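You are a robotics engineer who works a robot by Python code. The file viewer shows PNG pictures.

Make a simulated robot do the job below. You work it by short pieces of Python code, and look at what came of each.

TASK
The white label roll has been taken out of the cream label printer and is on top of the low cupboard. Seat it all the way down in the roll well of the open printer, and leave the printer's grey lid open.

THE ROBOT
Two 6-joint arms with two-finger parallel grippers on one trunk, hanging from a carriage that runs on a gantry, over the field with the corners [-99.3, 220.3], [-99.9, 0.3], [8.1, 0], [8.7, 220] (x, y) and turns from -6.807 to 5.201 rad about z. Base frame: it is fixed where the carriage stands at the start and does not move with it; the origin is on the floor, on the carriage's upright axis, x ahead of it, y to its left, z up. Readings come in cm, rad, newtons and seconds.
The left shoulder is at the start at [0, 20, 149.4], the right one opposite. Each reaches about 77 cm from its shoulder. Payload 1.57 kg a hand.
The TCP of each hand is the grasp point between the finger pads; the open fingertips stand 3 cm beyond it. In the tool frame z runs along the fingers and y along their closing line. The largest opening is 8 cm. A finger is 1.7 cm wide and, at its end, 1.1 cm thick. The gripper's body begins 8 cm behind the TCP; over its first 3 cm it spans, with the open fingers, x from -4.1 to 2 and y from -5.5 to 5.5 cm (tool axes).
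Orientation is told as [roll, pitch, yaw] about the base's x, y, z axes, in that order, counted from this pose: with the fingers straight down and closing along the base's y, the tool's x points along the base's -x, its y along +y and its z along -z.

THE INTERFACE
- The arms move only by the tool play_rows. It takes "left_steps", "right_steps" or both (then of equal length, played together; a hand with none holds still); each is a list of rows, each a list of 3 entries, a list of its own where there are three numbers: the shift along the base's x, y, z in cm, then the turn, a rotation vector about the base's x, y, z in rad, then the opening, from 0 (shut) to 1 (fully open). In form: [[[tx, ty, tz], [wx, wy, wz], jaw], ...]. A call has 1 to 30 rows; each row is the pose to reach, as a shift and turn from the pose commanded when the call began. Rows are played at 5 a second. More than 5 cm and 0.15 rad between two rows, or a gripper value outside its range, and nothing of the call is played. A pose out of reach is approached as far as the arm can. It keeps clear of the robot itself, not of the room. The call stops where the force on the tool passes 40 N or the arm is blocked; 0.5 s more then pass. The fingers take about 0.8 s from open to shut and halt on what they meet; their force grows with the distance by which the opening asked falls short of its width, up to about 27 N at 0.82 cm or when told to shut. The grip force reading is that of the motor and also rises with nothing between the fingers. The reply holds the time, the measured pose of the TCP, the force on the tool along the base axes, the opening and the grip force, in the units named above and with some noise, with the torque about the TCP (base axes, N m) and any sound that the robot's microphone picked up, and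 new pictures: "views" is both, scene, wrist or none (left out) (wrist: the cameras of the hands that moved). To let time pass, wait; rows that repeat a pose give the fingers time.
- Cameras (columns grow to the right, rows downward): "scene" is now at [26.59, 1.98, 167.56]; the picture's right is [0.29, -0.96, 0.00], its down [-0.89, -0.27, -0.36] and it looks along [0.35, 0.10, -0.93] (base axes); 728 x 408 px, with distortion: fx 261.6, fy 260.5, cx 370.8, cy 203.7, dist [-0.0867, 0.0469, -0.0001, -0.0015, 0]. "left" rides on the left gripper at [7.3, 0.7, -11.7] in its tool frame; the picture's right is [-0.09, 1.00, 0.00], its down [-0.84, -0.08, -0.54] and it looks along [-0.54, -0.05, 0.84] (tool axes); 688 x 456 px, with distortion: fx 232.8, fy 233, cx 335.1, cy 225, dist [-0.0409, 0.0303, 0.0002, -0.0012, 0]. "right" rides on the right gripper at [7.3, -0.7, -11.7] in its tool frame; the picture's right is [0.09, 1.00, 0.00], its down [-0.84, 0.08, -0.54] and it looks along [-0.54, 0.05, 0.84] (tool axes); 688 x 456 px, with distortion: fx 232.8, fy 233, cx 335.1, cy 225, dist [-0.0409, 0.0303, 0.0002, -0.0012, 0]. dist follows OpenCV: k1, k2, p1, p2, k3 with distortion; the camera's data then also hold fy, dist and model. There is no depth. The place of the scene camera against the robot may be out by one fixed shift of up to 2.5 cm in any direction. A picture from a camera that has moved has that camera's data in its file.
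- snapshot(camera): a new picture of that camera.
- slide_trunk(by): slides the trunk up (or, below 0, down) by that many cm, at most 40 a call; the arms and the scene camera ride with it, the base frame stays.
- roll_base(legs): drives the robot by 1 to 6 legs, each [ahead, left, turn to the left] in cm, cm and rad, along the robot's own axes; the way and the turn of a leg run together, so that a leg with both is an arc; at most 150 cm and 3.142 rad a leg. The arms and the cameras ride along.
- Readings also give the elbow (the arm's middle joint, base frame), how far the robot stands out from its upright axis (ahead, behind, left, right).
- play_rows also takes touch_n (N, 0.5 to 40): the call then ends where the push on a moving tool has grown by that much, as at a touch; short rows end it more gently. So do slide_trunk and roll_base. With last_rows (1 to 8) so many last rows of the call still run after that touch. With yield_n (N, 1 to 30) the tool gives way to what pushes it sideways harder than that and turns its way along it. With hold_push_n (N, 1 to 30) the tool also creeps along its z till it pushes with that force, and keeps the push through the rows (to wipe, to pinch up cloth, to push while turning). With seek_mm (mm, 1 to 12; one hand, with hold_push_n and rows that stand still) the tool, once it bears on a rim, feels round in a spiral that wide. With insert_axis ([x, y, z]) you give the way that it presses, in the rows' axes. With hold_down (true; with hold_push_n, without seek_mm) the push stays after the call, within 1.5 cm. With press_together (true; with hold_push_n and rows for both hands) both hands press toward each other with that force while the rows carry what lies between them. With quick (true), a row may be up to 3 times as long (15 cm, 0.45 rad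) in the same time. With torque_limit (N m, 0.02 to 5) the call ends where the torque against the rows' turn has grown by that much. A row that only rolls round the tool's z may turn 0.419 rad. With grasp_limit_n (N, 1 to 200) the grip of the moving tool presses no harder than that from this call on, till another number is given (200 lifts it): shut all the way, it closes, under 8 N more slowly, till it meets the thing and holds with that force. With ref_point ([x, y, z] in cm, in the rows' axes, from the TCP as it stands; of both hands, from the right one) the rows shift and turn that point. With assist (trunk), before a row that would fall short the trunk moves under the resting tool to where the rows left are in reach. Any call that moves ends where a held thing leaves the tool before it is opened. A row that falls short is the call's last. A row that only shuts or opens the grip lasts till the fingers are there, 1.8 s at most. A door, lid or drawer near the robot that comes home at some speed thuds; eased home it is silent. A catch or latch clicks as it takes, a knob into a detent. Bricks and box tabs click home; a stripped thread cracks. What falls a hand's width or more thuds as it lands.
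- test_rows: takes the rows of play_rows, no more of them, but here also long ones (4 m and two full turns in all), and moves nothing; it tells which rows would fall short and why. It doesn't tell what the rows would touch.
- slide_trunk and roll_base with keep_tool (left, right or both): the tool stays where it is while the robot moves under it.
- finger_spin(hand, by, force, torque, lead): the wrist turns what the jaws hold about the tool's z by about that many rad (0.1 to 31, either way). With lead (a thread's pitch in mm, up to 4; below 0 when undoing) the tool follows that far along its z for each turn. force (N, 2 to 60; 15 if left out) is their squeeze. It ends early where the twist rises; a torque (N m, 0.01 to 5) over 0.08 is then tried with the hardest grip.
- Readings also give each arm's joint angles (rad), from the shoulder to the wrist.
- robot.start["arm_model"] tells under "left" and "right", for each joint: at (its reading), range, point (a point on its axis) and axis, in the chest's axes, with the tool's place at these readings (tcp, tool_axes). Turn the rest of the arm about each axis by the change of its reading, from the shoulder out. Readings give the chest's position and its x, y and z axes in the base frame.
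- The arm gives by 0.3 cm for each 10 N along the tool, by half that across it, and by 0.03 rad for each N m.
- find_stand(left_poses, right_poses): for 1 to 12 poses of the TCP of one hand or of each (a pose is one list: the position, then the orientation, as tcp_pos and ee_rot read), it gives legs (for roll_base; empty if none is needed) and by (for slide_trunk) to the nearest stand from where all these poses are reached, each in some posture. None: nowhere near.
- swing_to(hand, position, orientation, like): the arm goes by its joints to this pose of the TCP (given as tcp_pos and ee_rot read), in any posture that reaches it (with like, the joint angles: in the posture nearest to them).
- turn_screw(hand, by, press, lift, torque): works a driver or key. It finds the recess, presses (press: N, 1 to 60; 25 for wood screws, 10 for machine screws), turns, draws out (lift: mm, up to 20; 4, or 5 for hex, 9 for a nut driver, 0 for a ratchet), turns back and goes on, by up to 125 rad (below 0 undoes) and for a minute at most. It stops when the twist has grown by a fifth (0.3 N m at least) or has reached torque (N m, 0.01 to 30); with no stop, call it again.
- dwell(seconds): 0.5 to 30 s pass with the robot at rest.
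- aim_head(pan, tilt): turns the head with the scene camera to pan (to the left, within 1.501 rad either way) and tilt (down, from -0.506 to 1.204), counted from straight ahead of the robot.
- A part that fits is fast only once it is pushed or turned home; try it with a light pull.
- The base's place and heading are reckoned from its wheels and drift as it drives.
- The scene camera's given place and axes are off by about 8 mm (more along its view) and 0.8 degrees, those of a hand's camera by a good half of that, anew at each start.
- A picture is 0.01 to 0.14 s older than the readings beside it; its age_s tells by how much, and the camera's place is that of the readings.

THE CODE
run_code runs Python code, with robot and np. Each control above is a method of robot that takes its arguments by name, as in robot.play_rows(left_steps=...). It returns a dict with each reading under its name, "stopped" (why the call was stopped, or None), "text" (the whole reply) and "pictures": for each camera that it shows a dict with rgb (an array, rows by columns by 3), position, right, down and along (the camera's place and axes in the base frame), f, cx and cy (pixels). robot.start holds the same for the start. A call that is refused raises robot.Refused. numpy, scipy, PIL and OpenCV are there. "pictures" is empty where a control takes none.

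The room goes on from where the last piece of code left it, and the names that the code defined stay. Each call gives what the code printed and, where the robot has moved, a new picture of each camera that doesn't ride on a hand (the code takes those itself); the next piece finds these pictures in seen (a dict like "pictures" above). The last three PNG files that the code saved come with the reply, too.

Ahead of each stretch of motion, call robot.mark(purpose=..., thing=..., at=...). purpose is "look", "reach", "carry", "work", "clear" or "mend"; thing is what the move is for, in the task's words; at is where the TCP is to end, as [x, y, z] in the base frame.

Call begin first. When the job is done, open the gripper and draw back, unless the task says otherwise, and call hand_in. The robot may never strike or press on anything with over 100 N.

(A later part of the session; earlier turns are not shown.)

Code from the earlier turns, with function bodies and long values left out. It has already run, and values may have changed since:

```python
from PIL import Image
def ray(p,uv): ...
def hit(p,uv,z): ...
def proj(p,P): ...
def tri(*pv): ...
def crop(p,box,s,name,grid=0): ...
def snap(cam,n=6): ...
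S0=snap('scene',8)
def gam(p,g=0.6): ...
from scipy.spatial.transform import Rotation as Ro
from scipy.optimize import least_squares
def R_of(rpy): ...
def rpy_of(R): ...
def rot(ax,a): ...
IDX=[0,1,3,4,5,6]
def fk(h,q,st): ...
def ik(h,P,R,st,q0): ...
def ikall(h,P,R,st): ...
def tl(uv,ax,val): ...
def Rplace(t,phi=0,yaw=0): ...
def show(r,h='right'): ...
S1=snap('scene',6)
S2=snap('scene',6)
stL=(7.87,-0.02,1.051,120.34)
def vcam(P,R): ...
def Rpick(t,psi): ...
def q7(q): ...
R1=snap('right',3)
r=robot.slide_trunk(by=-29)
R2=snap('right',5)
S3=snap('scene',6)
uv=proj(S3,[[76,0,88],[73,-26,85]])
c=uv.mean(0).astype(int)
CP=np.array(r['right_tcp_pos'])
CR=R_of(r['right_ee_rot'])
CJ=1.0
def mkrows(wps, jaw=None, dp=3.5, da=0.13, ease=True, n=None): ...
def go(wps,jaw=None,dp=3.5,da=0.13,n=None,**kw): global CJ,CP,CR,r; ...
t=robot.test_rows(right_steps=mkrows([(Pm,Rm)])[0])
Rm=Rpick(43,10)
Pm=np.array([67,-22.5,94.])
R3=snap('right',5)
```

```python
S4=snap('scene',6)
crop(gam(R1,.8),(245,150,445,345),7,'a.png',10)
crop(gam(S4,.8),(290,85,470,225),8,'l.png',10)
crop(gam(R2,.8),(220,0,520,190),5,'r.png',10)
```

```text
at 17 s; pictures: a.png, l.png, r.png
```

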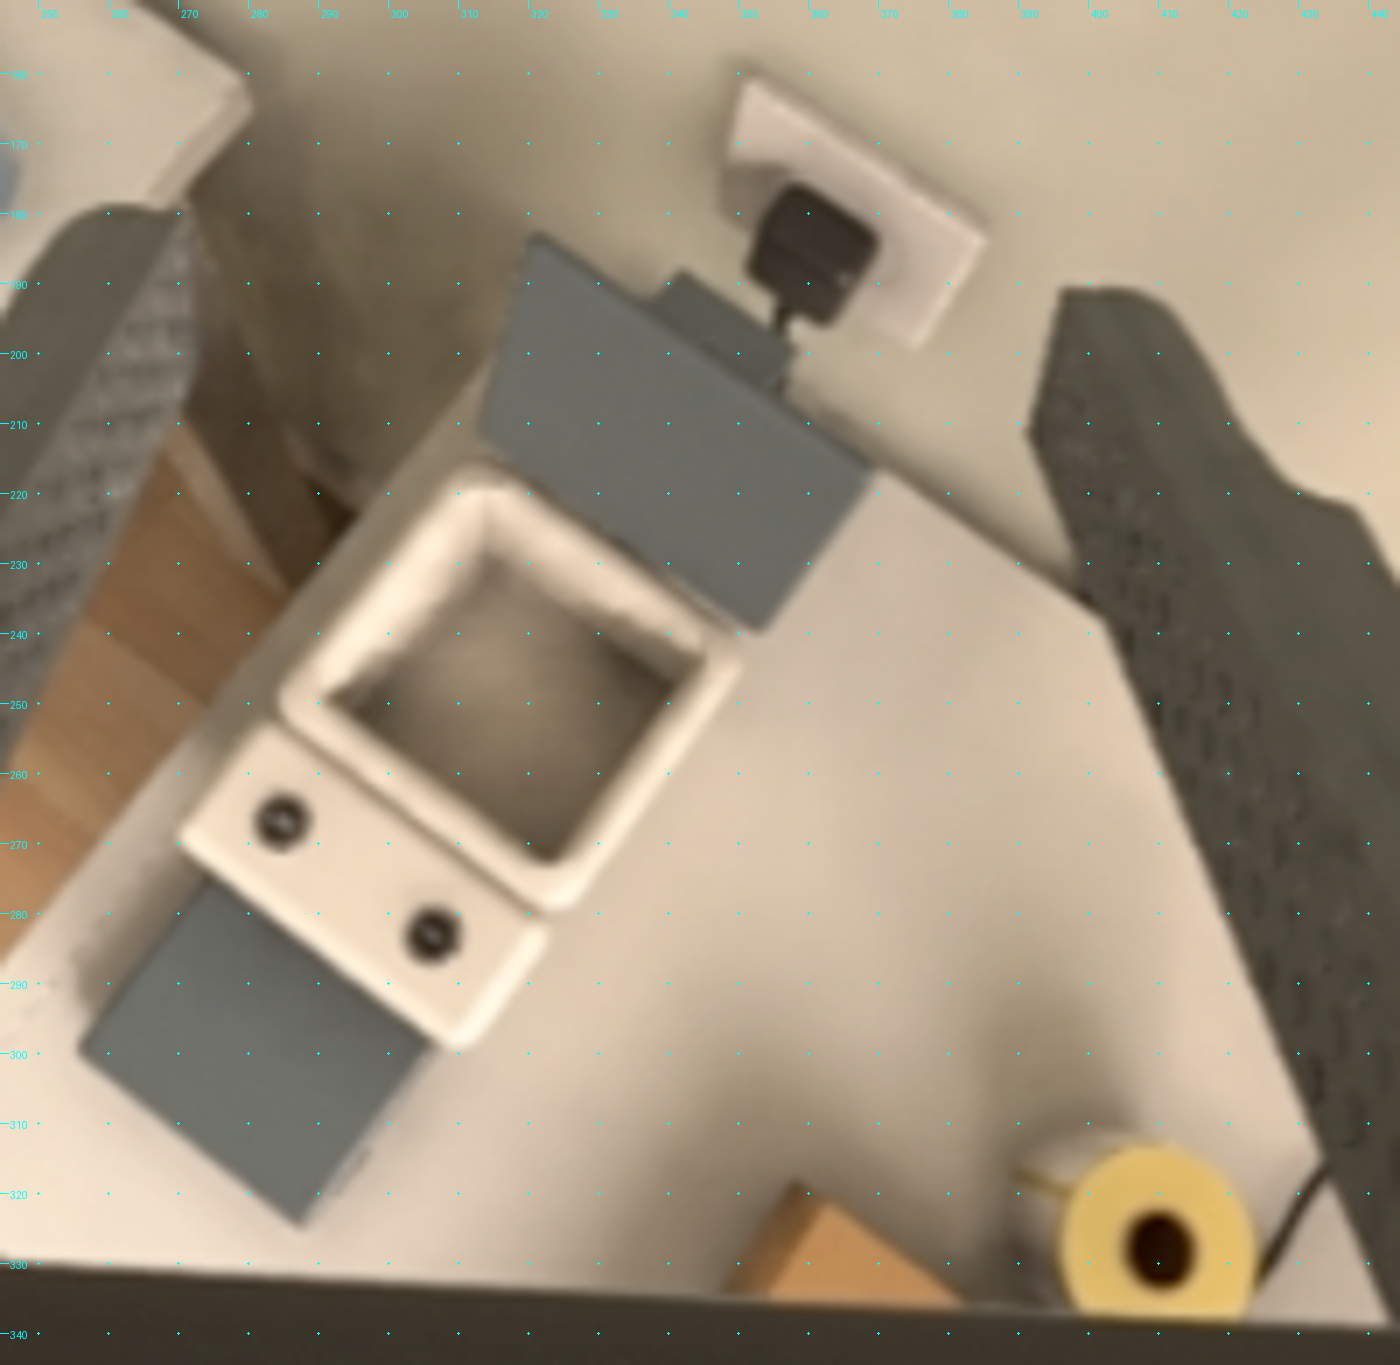

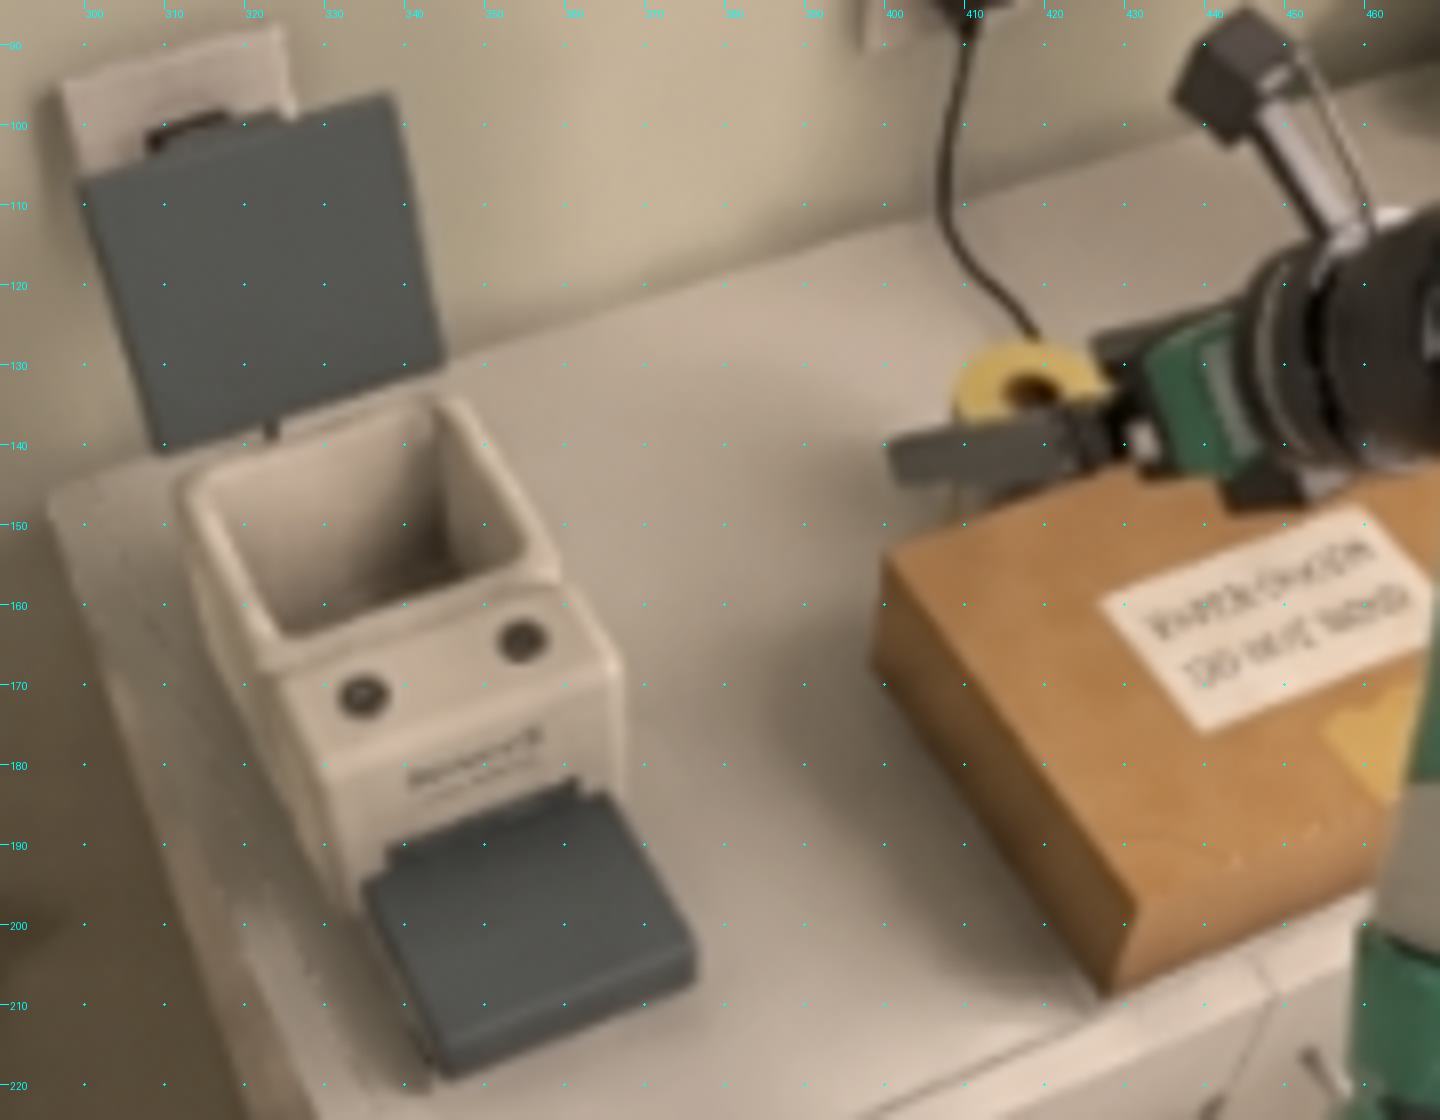

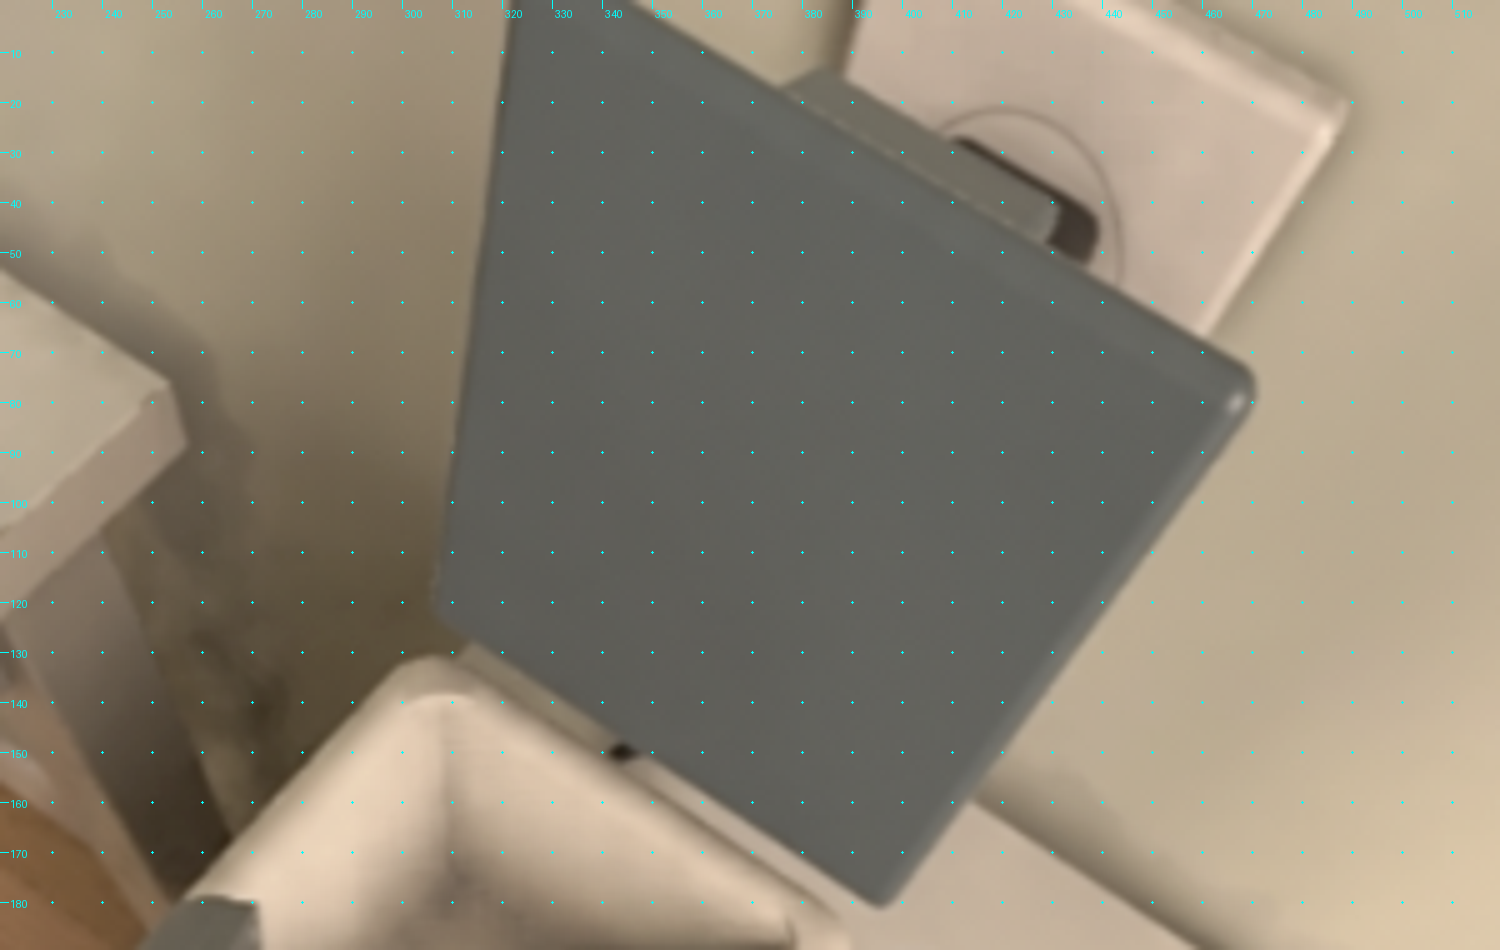

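```python
V=dict(S0=S0,S1=S1,S2=S2,S4=S4,R1=R1,R2=R2,R3=R3)
obs={
'btnR':dict(S0=(420.3,181.1),S1=(415,201.3),S2=(358.7,218.2),S4=(354.7,164.3),R1=(306.3,283.2),R2=(289.3,276.0),R3=(102,157)),
'btnL':dict(S0=(404.4,176.7),S1=(398.5,196.7),S2=(344.2,224.1),S4=(334.9,171.2),R1=(284.9,266.9),R3=(20.5,136.7)),
'roll':dict(S0=(486.8,189.4),S1=(483.8,209.3),S2=(407.4,189.2),S4=(418.3,133.7),R1=(410.2,328.1),R3=(394.6,182.2)),
'lidBR':dict(S0=(436,151.2),S1=(431.3,169.7),S2=(351,189),S4=(345,130),R1=(353,240),R2=(395.5,181.5),R3=(197,40.5)),
'lidTR':dict(S0=(444.3,128),S1=(439.7,147),S2=(346.6,166.8),S4=(338.5,95.7),R1=(370,216.5),R2=(471.5,75)),
'lidTL':dict(S0=(411.5,119.5),S1=(406.2,138.3),S2=(317.7,177.3),S4=(299.3,107),R1=(320.5,182)),
'lidBL':dict(S0=(406.3,143.3),S1=(400.8,161.5),S2=(324.5,199),S4=(309,141.5),R1=(312.3,212),R2=(306,123)),
'parcBL':dict(S0=(459,194.5),S1=(455,214.7),S2=(392.8,207),S4=(400.3,154),R1=(362.5,320.5),R3=(287.7,205.3)),
'lab':dict(S0=(472.8,212.3),S1=(469.3,233.3),S2=(412.8,212),S4=(426.8,159.7),R3=(336.5,278.5)),
'notch':dict(R1=(322,280.5),R2=(328.5,272),R3=(151,141.7),S4=(359,157.7)),
'trayR':dict(S0=(415,216.3),S1=(409.7,236.5),R1=(287.5,325),R3=(137,286)),
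}
def adj(p,x):
    B=np.stack([p['right'],p['down'],p['along']],1);q=dict(p)
    q['position']=np.array(p['position'])+B@x[:3];B=B@Ro.from_rotvec(x[3:6]).as_matrix()
    q['right'],q['down'],q['along']=B.T;return q
T3=(np.array([67.07,-22.67,94.08]),R_of([-0.004,0.823,-2.976]));T2=(np.array([72.9,-4.95,97.11]),R_of([0.001,0.841,-2.576]))
def views(x):
    W={}
    for k,p in V.items():
        if k[0]=='R':W[k]=adj(p,x[:6])
        else:
            W[k]=adj(p,x[6:12]);W[k]['position']=W[k]['position']+x[12:15]
            if k in('S0','S1'):W[k]=adj(W[k],x[18:24])
    return W
def ba():
    global X,PT,W
    names=list(obs)
    def f(x):
        W=views(x);res=[x[:3]/.35,x[3:6]/.008,x[6:9]/.7,x[9:12]/.012,x[12:15]/1.2,[(x[15]-.85)/.15,(x[16]-4.05)/.2],x[18:21]/.7,x[21:24]/.007]
        for i,n in enumerate(names):
            for k,uv in obs[n].items():res.append((proj(W[k],x[24+3*i:27+3*i])[0]-uv)/(1. if k[0]=='R' else .5))
        w,a,zb=x[15:18]
        for pt,uv in [((w,-a,3),(271,180)),((w,a,3),(396,190.5)),((-w,-a,3),(272,201)),((-w,a,3),(391.3,211.3)),((w,-a,zb),(192,312)),((w,a,zb),(470,328))]:
            res.append((proj(W['R3'],T3[0]+T3[1]@pt)[0]-uv)/1.5)
        for T,pt,uv in [(T3,(0,-4.7,3),(400.7,142.3)),(T2,(0,-4.7,3),(332.5,144.5)),(T2,(0,4.4,3),(352.8,123))]:
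            res.append((proj(W['S4'],T[0]+T[1]@pt)[0]-uv)/1.)
        return np.concatenate(res)
    x0=np.zeros(24);x0[15:18]=[.85,4,-7.3]
    x0=np.r_[x0,np.concatenate([tri(*[(V[k],uv) for k,uv in obs[n].items()])[0] for n in names])]
    s=least_squares(f,x0,loss='soft_l1');X=s.x;W=views(X)
    print('hand',X[:3],np.degrees(X[3:6]),'scene',X[6:9],np.degrees(X[9:12]),X[12:15],'finger',X[15:18],'rms',np.sqrt((s.fun**2).mean()))
    PT={n:X[24+3*i:27+3*i] for i,n in enumerate(names)}
    for n in names:print(n,PT[n],{k:round(float(np.linalg.norm(proj(W[k],PT[n])[0]-uv)),1) for k,uv in obs[n].items()})
    print(s.fun[-18:])
ba()
zr=PT['roll'][2]
E=np.array([hit(W['R3'],u,zr) for u in [(363.2,180),(391,154.6),(425.7,186),(372,203),(388,211.5),(371,163),(414,163),(420,202)]]);print(np.linalg.norm(E-PT['roll'],axis=1))
```

```text
hand [0.16 0.15 0.68] [-0.13 -0.12  0.07] scene [ 0.25 -0.33 -0.12] [-0.09 -0.02 -0.31] [-0.09 -1.17  0.97] finger [ 0.79  4.11 -6.97] rms 0.518858888955716
btnR [68.86 -3.99 89.37] {'S0': 0.2, 'S1': 0.2, 'S2': 0.2, 'S4': 0.1, 'R1': 0.3, 'R2': 0.4, 'R3': 0.1}
btnL [68.86  1.56 89.4 ] {'S0': 0.2, 'S1': 0.1, 'S2': 0.1, 'S4': 0.1, 'R1': 0.2, 'R3': 0.1}
roll [ 74.28 -27.42  86.44] {'S0': 0.2, 'S1': 0.1, 'S2': 0.1, 'S4': 0.3, 'R1': 0.5, 'R3': 0.2}
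lidBR [81.83 -6.62 89.56] {'S0': 0.3, 'S1': 0.2, 'S2': 0.2, 'S4': 0.4, 'R1': 0.5, 'R2': 0.3, 'R3': 0.7}
lidTR [84.77 -6.66 99.28] {'S0': 0.2, 'S1': 0.2, 'S2': 0.2, 'S4': 0.2, 'R1': 0.4, 'R2': 0.2}
lidTL [84.69  4.22 99.33] {'S0': 0.4, 'S1': 0.2, 'S2': 0.3, 'S4': 0.5, 'R1': 0.9}
lidBL [81.75  4.19 89.66] {'S0': 0.3, 'S1': 0.2, 'S2': 0.1, 'S4': 0.6, 'R1': 0.3, 'R2': 1.1}
parcBL [ 69.51 -18.26  86.26] {'S0': 0.2, 'S1': 0.0, 'S2': 0.1, 'S4': 0.4, 'R1': 0.7, 'R3': 0.5}
lab [ 64.25 -24.01  86.4 ] {'S0': 0.3, 'S1': 0.6, 'S2': 0.0, 'S4': 0.1, 'R3': 0.5}
notch [71.21 -6.35 88.81] {'R1': 0.2, 'R2': 1.5, 'R3': 1.6, 'S4': 0.9}
trayR [59.03 -5.69 82.37] {'S0': 1.1, 'S1': 0.4, 'R1': 0.8, 'R3': 1.7}
[ 0.35 -0.28  0.66 -0.14  0.54  0.25  0.3  -0.21 -0.42  0.17 -0.55 -0.15
  1.24 -0.23 -0.02  0.44  0.43  1.21]
[3.04 2.96 3.09 3.16 3.08 2.95 3.   3.06]
at 17 s; pictures: none, as the robot has not moved
```

```python
print('parcel bottom BL',tri((W['S4'],(398.3,167)),(W['R1'],(358,318.3)),(W['S2'],(392,215.5))))
print('parcel bottom FL',tri((W['S4'],(427.5,209.5)),(W['S0'],(445.5,242.5)),(W['S2'],(413.3,250))))
print('well floor BL',tri((W['R2'],(310.5,176)),(W['R3'],(152.5,97)),(W['R1'],(314.3,229))))
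for z in (88.6,89,89.3):
    print(z,'front',[hit(W[k],u,z)[:2] for k,u in [('R2',(272,210.3)),('R2',(320,247.7)),('R3',(50,103.7)),('R3',(130,124.3)),('S4',(330,163.3)),('S4',(350,156.3))]])
    print('  right',[hit(W[k],u,z)[:2] for k,u in [('R2',(336,246)),('R2',(374,195)),('R3',(157,114)),('R3',(182,65))]])
    print('  back',[hit(W[k],u,z)[:2] for k,u in [('R2',(315,141)),('R2',(374,181)),('R3',(92,23)),('R3',(178,48)),('S4',(320,143)),('S4',(340,136))]])
    print('  left',[hit(W[k],u,z)[:2] for k,u in [('S4',(316.3,149)),('S4',(322.7,161.5)),('R2',(301,140)),('R3',(72,27))]],'left outer',[hit(W[k],u,z)[:2] for k,u in [('R2',(280,152)),('R3',(50,48))]])
def overlay(p,box,s,lines,name,g=.8):
    from PIL import ImageDraw
    im=Image.fromarray(gam(p,g)).crop(box).resize(((box[2]-box[0])*s,(box[3]-box[1])*s),Image.BICUBIC);d=ImageDraw.Draw(im)
    for L,c in lines:
        L=np.array(L,float);L=np.concatenate([np.linspace(a,b,6) for a,b in zip(L,L[1:])])
        uv=(proj(p,L)-box[:2]+.5)*s;d.line([tuple(x) for x in uv],fill=c)
    im.save(name)
def rect(x0,x1,y0,y1,z):return [(x0,y0,z),(x1,y0,z),(x1,y1,z),(x0,y1,z),(x0,y0,z)]
def circ(c,rr,u=(1,0,0),v=(0,1,0)):return [np.array(c)+rr*(np.cos(a)*np.array(u)+np.sin(a)*np.array(v)) for a in np.linspace(0,2*np.pi,37)]
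wl=(72.4,80.0,-5.55,3.1)
lines=[(rect(*wl,88.8),'red'),(rect(*wl,81.5),'blue'),([(80,3.1,88.8),(80,3.1,81.5)],'blue'),(circ(PT['roll'],3.03),'red'),(circ([*PT['roll'][:2],80.3],3.03),'lime')]
overlay(W['R3'],(0,0,450,260),3,lines,'a.png');overlay(W['R2'],(230,110,410,290),6,lines,'r.png');overlay(W['R1'],(270,200,440,345),7,lines,'l.png')
```

```text
parcel bottom BL (array([ 69.39, -18.34,  80.34]), [0.15, 0.07, 0.19])
parcel bottom FL (array([ 53.05, -18.54,  79.82]), [0.12, 0.31, 0.2])
well floor BL (array([80.43,  2.91, 81.39]), [0.06, 0.03, 0.04])
88.6 front [array([72.6 ,  1.23]), array([72.43, -4.53]), array([72.49,  2.39]), array([72.53, -3.84]), array([72.61,  1.62]), array([72.65, -4.2 ])]
  right [array([73.43, -5.61]), array([79.8 , -5.67]), array([74.1 , -5.48]), array([79.66, -5.48])]
  back [array([81.1 ,  2.59]), array([81.08, -4.85]), array([81.33,  3.16]), array([81.38, -4.43]), array([81.07,  1.49]), array([81.28, -4.7 ])]
  left [array([79.27,  3.21]), array([74.07,  3.16]), array([80.3,  3.8]), array([80.26,  4.28])] left outer [array([77.88,  4.6 ]), array([77.54,  4.73])]
89 front [array([72.54,  1.08]), array([72.38, -4.57]), array([72.29,  1.84]), array([72.33, -4.26]), array([72.26,  1.69]), array([72.29, -4.08])]
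  right [array([73.36, -5.63]), array([79.61, -5.69]), array([73.87, -5.86]), array([79.3 , -5.86])]
  back [array([80.88,  2.42]), array([80.86, -4.88]), array([80.93,  2.58]), array([80.99, -4.83]), array([80.66,  1.57]), array([80.86, -4.58])]
  left [array([78.87,  3.28]), array([73.7 ,  3.23]), array([80.09,  3.6 ]), array([79.89,  3.68])] left outer [array([77.72,  4.38]), array([77.22,  4.12])]
89.3 front [array([72.5 ,  0.97]), array([72.34, -4.59]), array([72.14,  1.42]), array([72.18, -4.58]), array([71.99,  1.75]), array([72.03, -3.99])]
  right [array([73.3 , -5.65]), array([79.46, -5.71]), array([73.69, -6.15]), array([79.03, -6.15])]
  back [array([80.72,  2.29]), array([80.69, -4.9 ]), array([80.63,  2.15]), array([80.69, -5.14]), array([80.34,  1.63]), array([80.55, -4.48])]
  left [array([78.56,  3.33]), array([73.43,  3.28]), array([79.94,  3.46]), array([79.61,  3.23])] left outer [array([77.6 ,  4.22]), array([76.99,  3.66])]
at 17 s; pictures: a.png, r.png, l.png
```

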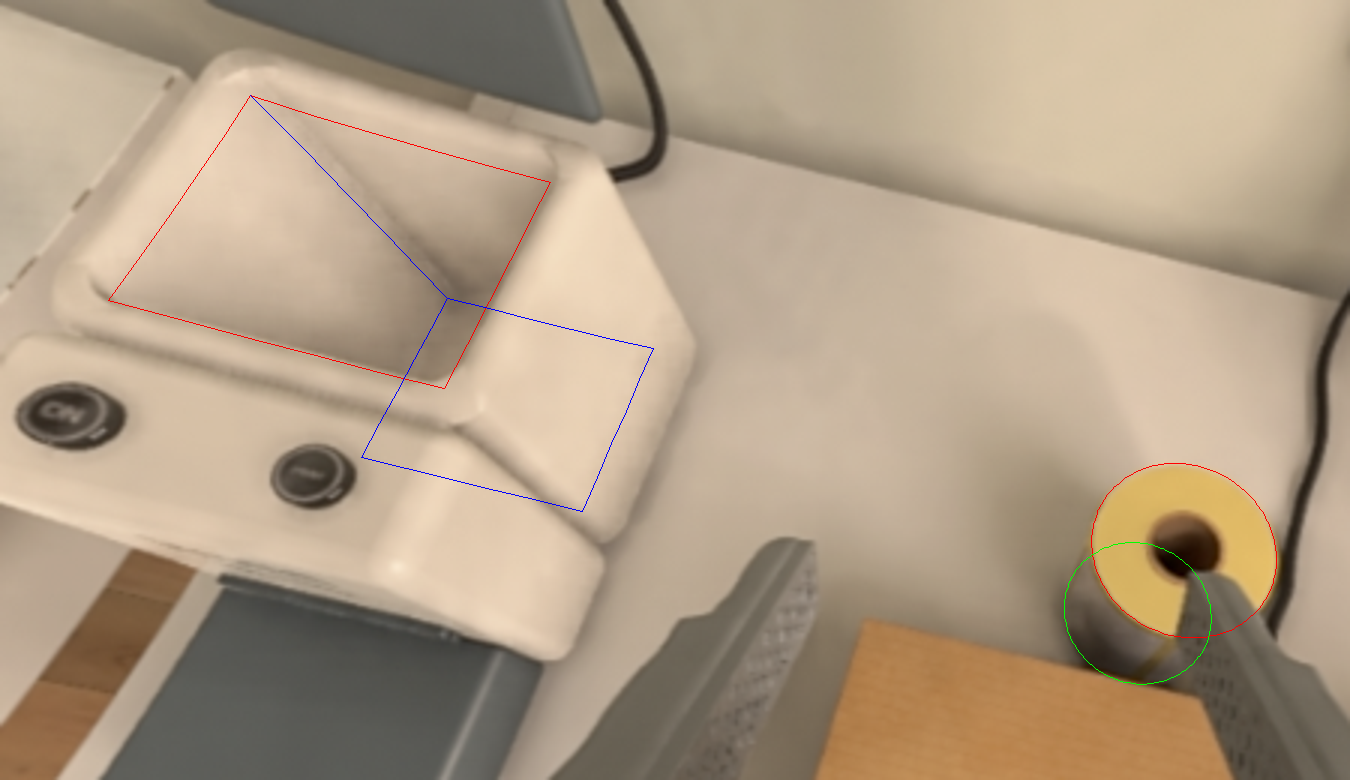

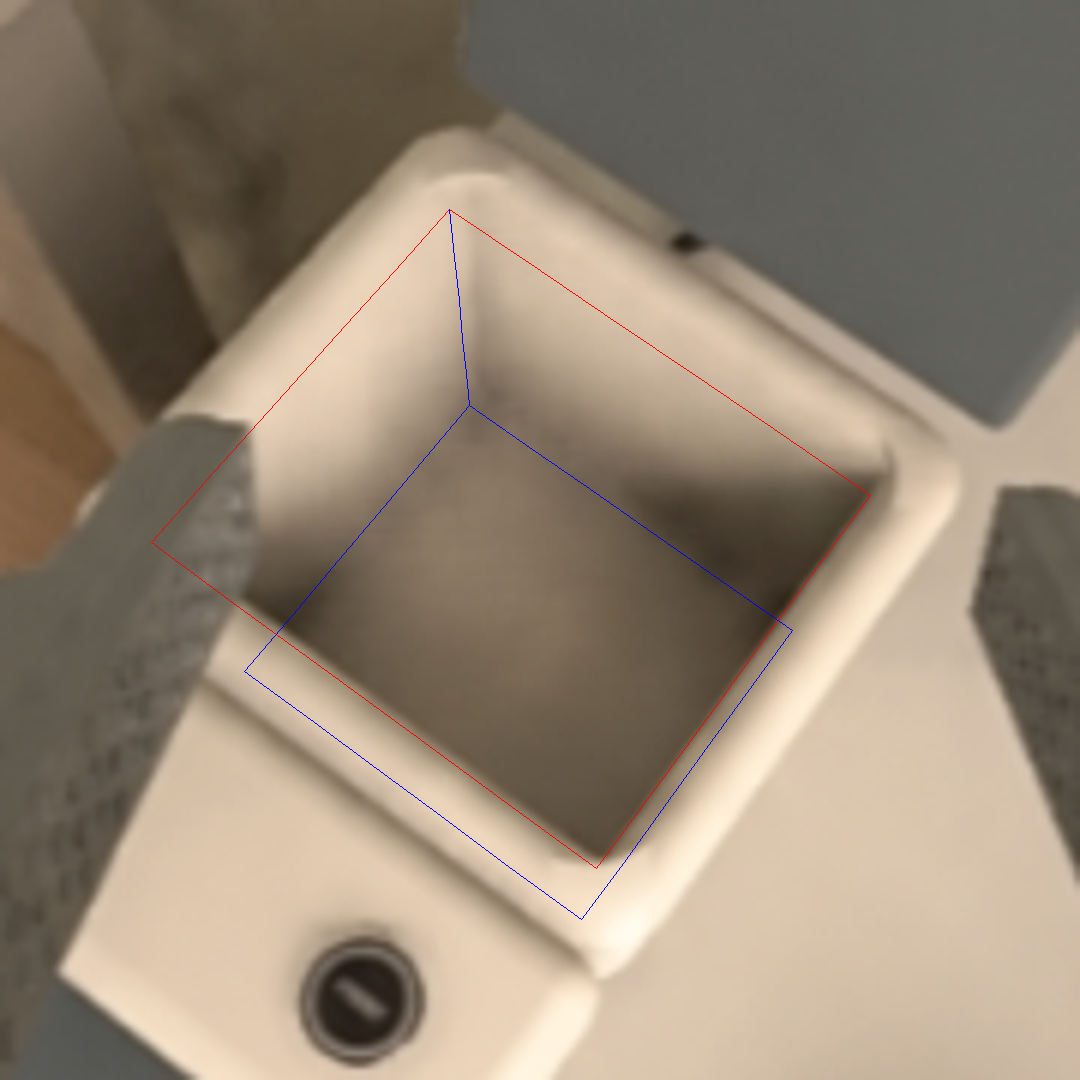

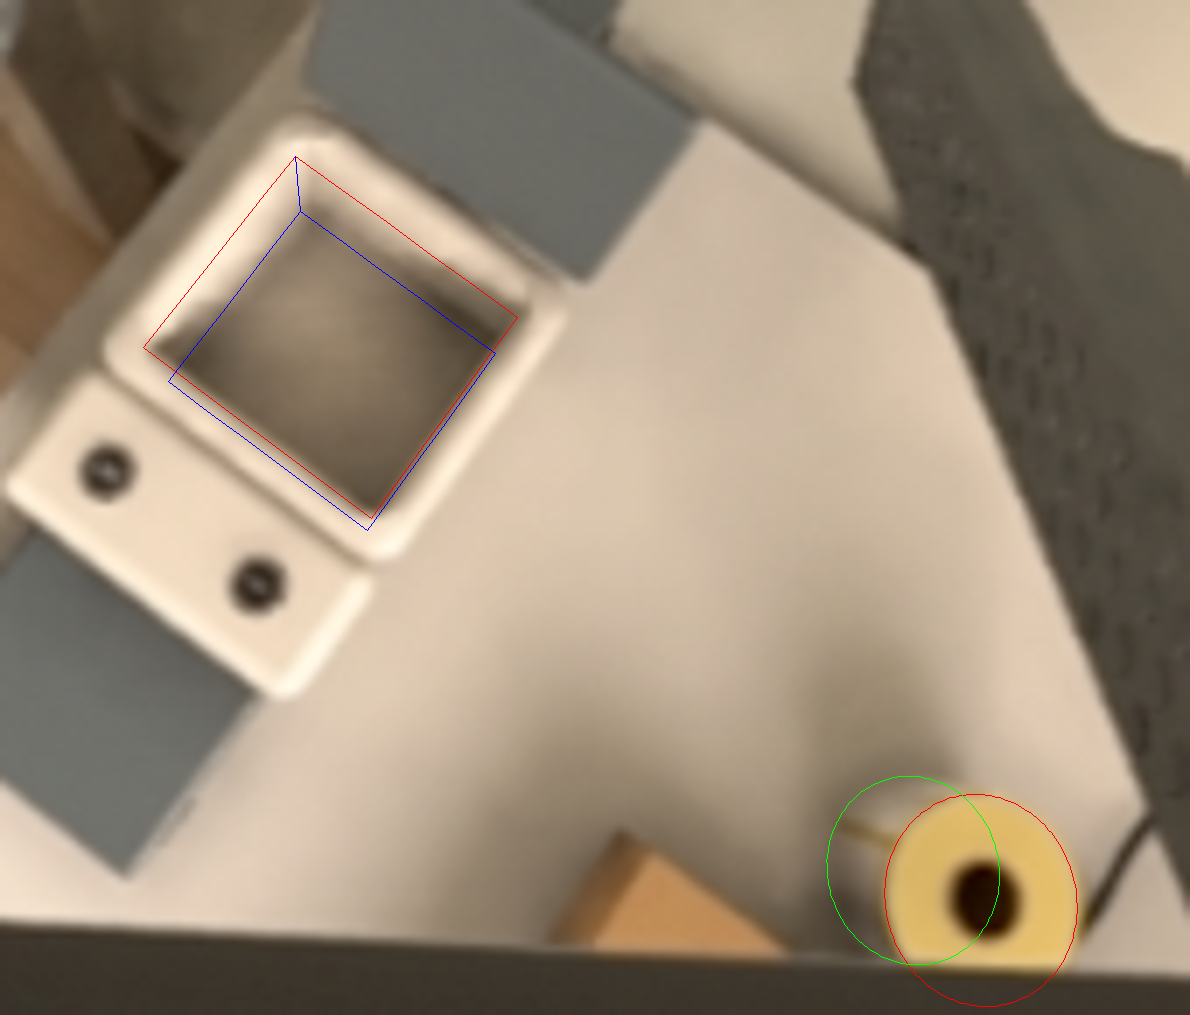

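```python
Rg=Rpick(45,1);Cg=np.array([74.28,-27.42,83.8]);Pg=Cg-2.45*Rg[:,2]
print(Pg,ikall('right',Pg,Rg,stL))
robot.mark(purpose='reach',thing='white label roll',at=Pg.tolist())
go([(Pg-6.5*Rg[:,2],Rg)],dp=2.5)
R4=snap('right',5);T4=(np.array(r['right_tcp_pos']),R_of(r['right_ee_rot']))
Image.fromarray(R4['rgb']).save('r.png')
lines=[(circ(PT['roll'],3.02),'red'),(circ(PT['roll'],1.2),'red'),([(69.5,-18.26,86.3),(69.6,-41,86.3)],'blue')]
overlay(adj(R4,X[:6]),(220,110,440,280),6,lines,'a.png')
```

```text
[ 72.55 -27.45  85.53] [(array([ 1.57,  0.36,  1.7 , -2.77,  1.37, -0.47]), np.float64(0.1))]
stopped None
  clock 17.9
  right_tcp_pos [68.07, -27.57, 89.99]
  right_ee_rot [-0.002, 0.783, -3.13]
  right_contact_force [-0.7, -0.8, -1.5]
  right_wrist_torque [-0.01, 0.02, 0.01]
  right_grip_width 8.0
  right_finger_force 0.1
  right_joint angles [1.635, 0.325, 0.0, 1.979, -2.731, 1.614, -0.431]
  right_elbow [35.75, -17.1, 93.04]
  robot x, y, heading [7.5, -0.26, 1.053]
  chest position [7.68, -0.0, 120.36]
  cmd [ 67.95 -27.53  90.13]
at 18 s; pictures: scene, r.png, a.png
```

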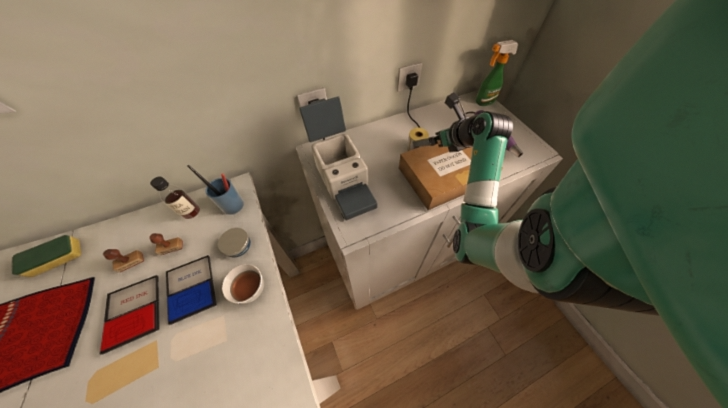

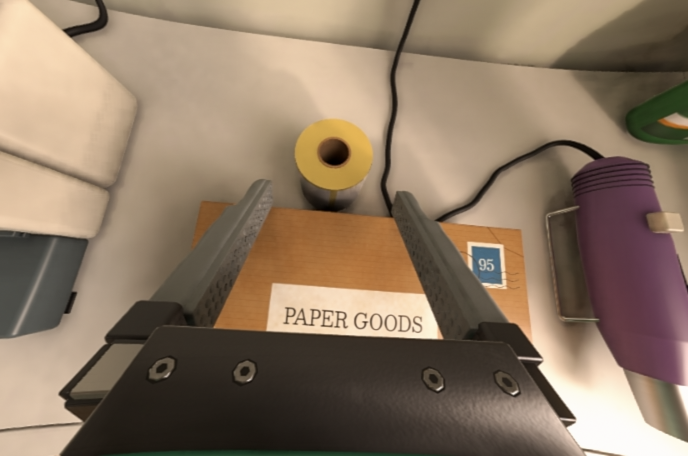

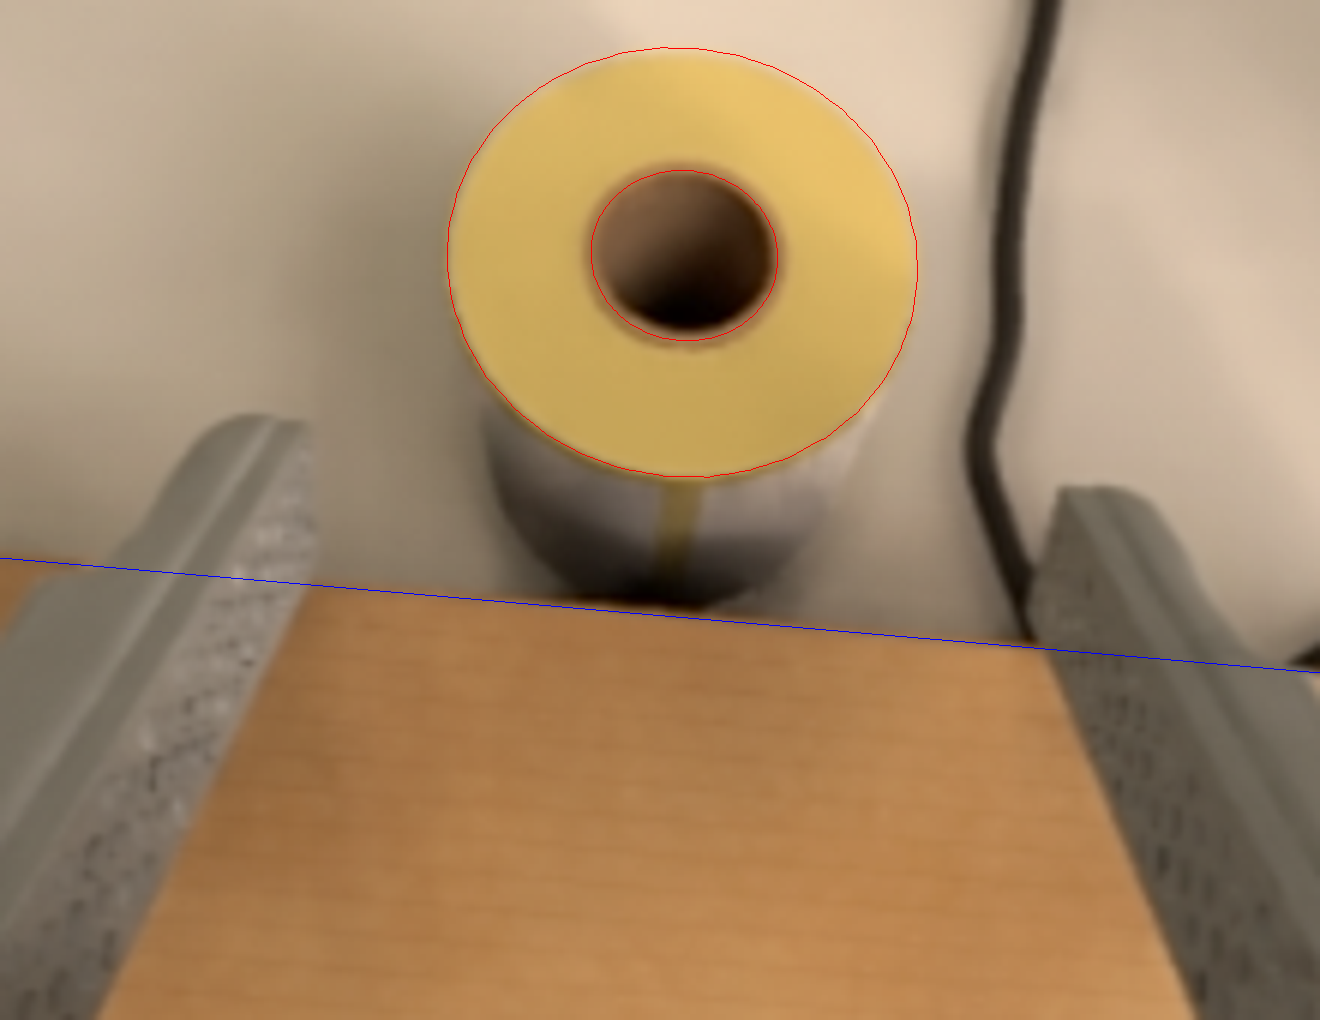

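```python
go([(Pg+[0,0.03,0.15],Rg)],dp=1.8)
if r['stopped'] is None and np.linalg.norm(r['right_contact_force'])<4:
    r=robot.play_rows(right_steps=[[[0,0,0],[0,0,0],0.0]],grasp_limit_n=22);CJ=0.;show(r)
R5=snap('right',4);T5=(np.array(r['right_tcp_pos']),R_of(r['right_ee_rot']));S5=snap('scene',5)
overlay(adj(R5,X[:6]),(220,130,450,320),5,lines,'a.png')
crop(gam(S5,.8),(380,90,490,180),10,'l.png',10)
```

```text
stopped None
  clock 19.4
  right_tcp_pos [72.59, -27.47, 85.64]
  right_ee_rot [-0.002, 0.783, -3.129]
  right_contact_force [0.3, 1.0, 0.1]
  right_wrist_torque [0.03, -0.01, 0.02]
  right_grip_width 8.0
  right_finger_force 0.1
  right_joint angles [1.564, 0.372, 0.0, 1.693, -2.77, 1.37, -0.468]
  right_elbow [37.34, -16.83, 93.52]
  robot x, y, heading [7.5, -0.26, 1.053]
  chest position [7.68, -0.0, 120.36]
  cmd [ 72.55 -27.42  85.68]
stopped None
  clock 20.4
  right_tcp_pos [72.63, -27.44, 85.65]
  right_ee_rot [0.0, 0.783, -3.129]
  right_contact_force [-0.6, 0.3, 2.5]
  right_wrist_torque [0.03, 0.05, -0.02]
  right_grip_width 5.92
  right_finger_force 21.2
  right_joint angles [1.564, 0.372, 0.0, 1.693, -2.772, 1.37, -0.468]
  right_elbow [37.34, -16.83, 93.52]
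  robot x, y, heading [7.5, -0.26, 1.053]
  chest position [7.69, -0.0, 120.36]
at 20 s; pictures: scene, a.png, l.png
```

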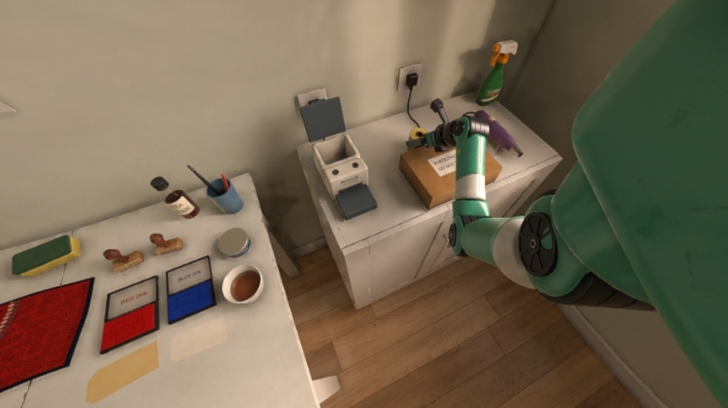

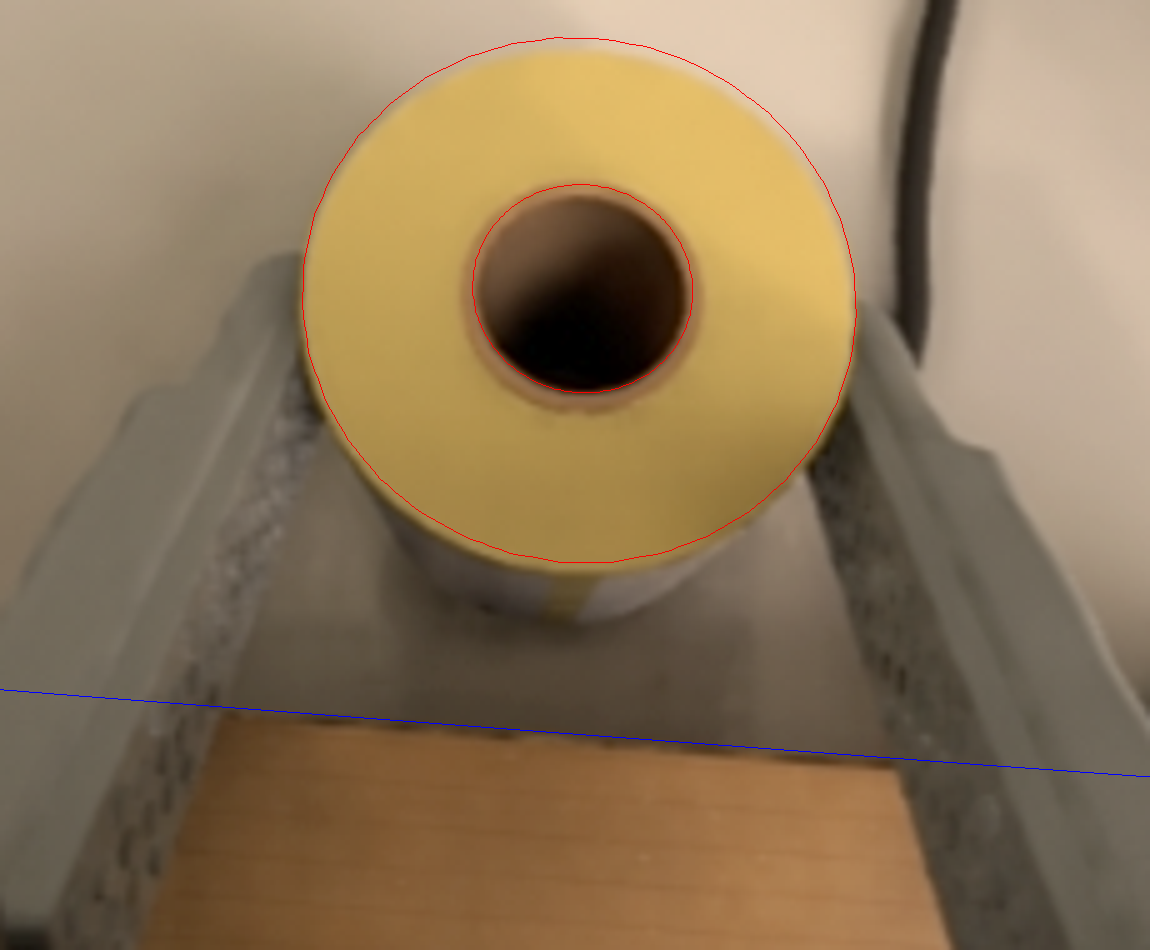

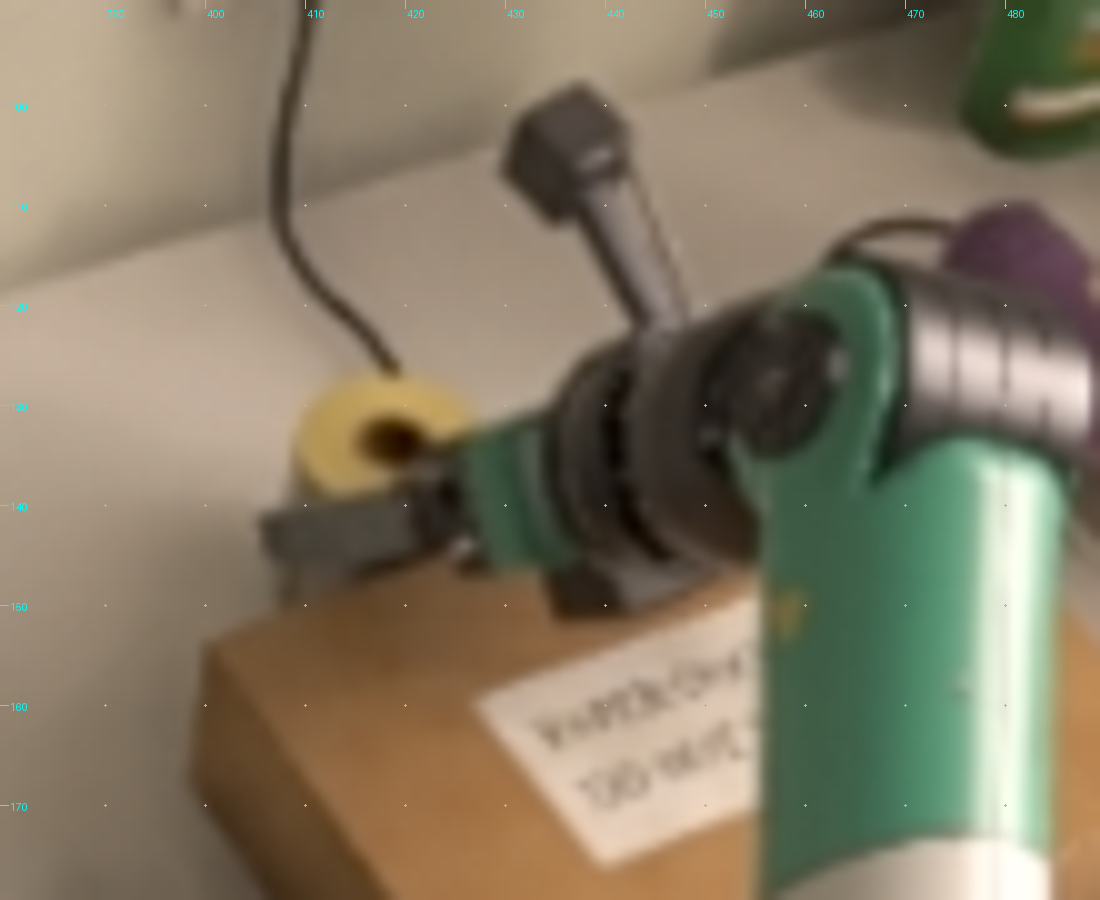

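```python
ct=T5[1].T@(np.array([74.18,-27.43,83.35])-T5[0]);at=T5[1].T@np.array([0,0,1.]);print(ct,at)
Rp=Rplace(45,10);print('axis at place',Rp@at)
def mix(A,B,u):return Ro.from_rotvec(Ro.from_matrix(B@A.T).as_rotvec()*u).as_matrix()@A
def byroll(c,R):return (np.array(c,float)-R@ct,R)
wps=[byroll((74.4,-27.4,89.5),Rg),byroll((74.8,-24.5,93),mix(Rg,Rp,.12)),byroll((75.4,-17,95),mix(Rg,Rp,.45)),byroll((76,-8,95.3),mix(Rg,Rp,.8)),byroll((76.8,-1.3,93.8),Rp)]
rows,poses=mkrows(wps,dp=2.8,da=.125);print(len(rows))
q=np.array(r['right_joint angles'])[IDX]
for P,R in poses:
    q,e,m=ik('right',P,R,stL,q);print(q,round(e,2),round(m,2),'cam',P+R@[7.3,-.7,-11.7],'elb',fk('right',q,stL)[2][2])
print(robot.test_rows(right_steps=rows)['text'])
```

```text
[-0.52  0.01  2.72] [ 0.71  0.   -0.71]
axis at place [-0. -1.  0.]
20
[ 1.56  0.38  1.74 -2.77  1.42 -0.45] 0.0 0.09 cam [ 69.49 -26.77 100.46] elb [ 37.73 -17.    93.48]
[ 1.56  0.42  1.79 -2.78  1.51 -0.42] 0.0 0.09 cam [ 69.62 -26.77 103.14] elb [ 38.72 -17.53  94.11]
[ 1.55  0.48  1.83 -2.79  1.61 -0.35] 0.0 0.07 cam [ 70.   -26.66 105.69] elb [ 40.02 -18.03  94.98]
[ 1.51  0.55  1.83 -2.82  1.73 -0.2 ] 0.0 0.04 cam [ 71.24 -26.18 107.68] elb [ 42.   -18.19  96.3 ]
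[ 1.47  0.62  1.81 -2.84  1.84 -0.06] 0.0 0.02 cam [ 72.4  -25.8  109.24] elb [ 43.85 -18.24  97.72]
[ 1.44  0.67  1.77 -2.85  1.9   0.07] 0.0 0.02 cam [ 73.41 -25.57 109.52] elb [ 45.08 -18.09  98.74]
[ 1.41  0.72  1.72 -2.84  1.96  0.19] 0.0 0.02 cam [ 74.35 -25.37 109.69] elb [ 46.23 -17.95  99.8 ]
[ 1.39  0.77  1.66 -2.83  2.    0.32] 0.0 0.0 cam [ 75.2  -25.2  109.73] elb [ 47.28 -17.82 100.88]
[ 1.38  0.81  1.58 -2.8   2.01  0.43] 0.67 0.0 cam [ 75.95 -25.04 109.65] elb [ 48.2  -17.7  101.92]
[ 1.36  0.86  1.48 -2.77  2.01  0.54] 1.23 0.0 cam [ 76.6  -24.87 109.46] elb [ 49.1  -17.63 103.08]
[ 1.35  0.9   1.4  -2.74  2.01  0.66] 1.5 0.0 cam [ 77.09 -24.56 108.88] elb [ 49.82 -17.49 104.05]
[ 1.34  0.93  1.32 -2.69  2.01  0.77] 1.54 0.0 cam [ 77.44 -24.16 108.08] elb [ 50.39 -17.32 104.88]
[ 1.33  0.95  1.25 -2.65  2.01  0.89] 1.41 0.0 cam [ 77.68 -23.72 107.2 ] elb [ 50.85 -17.16 105.57]
[ 1.32  0.97  1.2  -2.59  2.01  1.  ] 1.13 0.0 cam [ 77.8  -23.2  106.25] elb [ 51.17 -17.   106.06]
[ 1.31  0.98  1.16 -2.54  2.01  1.12] 0.74 0.0 cam [ 77.81 -22.61 105.24] elb [ 51.35 -16.84 106.32]
[ 1.3   0.98  1.14 -2.48  2.01  1.24] 0.23 0.0 cam [ 77.7  -21.93 104.19] elb [ 51.41 -16.68 106.34]
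[ 1.29  0.97  1.11 -2.43  1.98  1.35] 0.0 0.03 cam [ 77.53 -20.73 102.64] elb [ 51.38 -16.26 106.1 ]
[ 1.27  0.96  1.07 -2.38  1.93  1.45] 0.0 0.08 cam [ 77.27 -19.34 100.99] elb [ 51.35 -15.79 105.84]
[ 1.25  0.95  1.03 -2.32  1.88  1.55] 0.0 0.13 cam [ 76.9  -17.83  99.34] elb [ 51.25 -15.3  105.48]
[ 1.25  0.94  1.01 -2.3   1.85  1.6 ] 0.0 0.16 cam [ 76.69 -17.03  98.52] elb [ 51.17 -15.05 105.26]
right hand would fall short: row 9, 10, 11, 12, 13, 14, 15, 16, 17 (row 9: joint 4, 5 at its end (1 is at the shoulder); short by 0.6 cm and 0.052 rad; another posture of the arm reaches the last pose; with assist the robot looks for a place from which the rows are in reach)
at 20 s; pictures: scene
```

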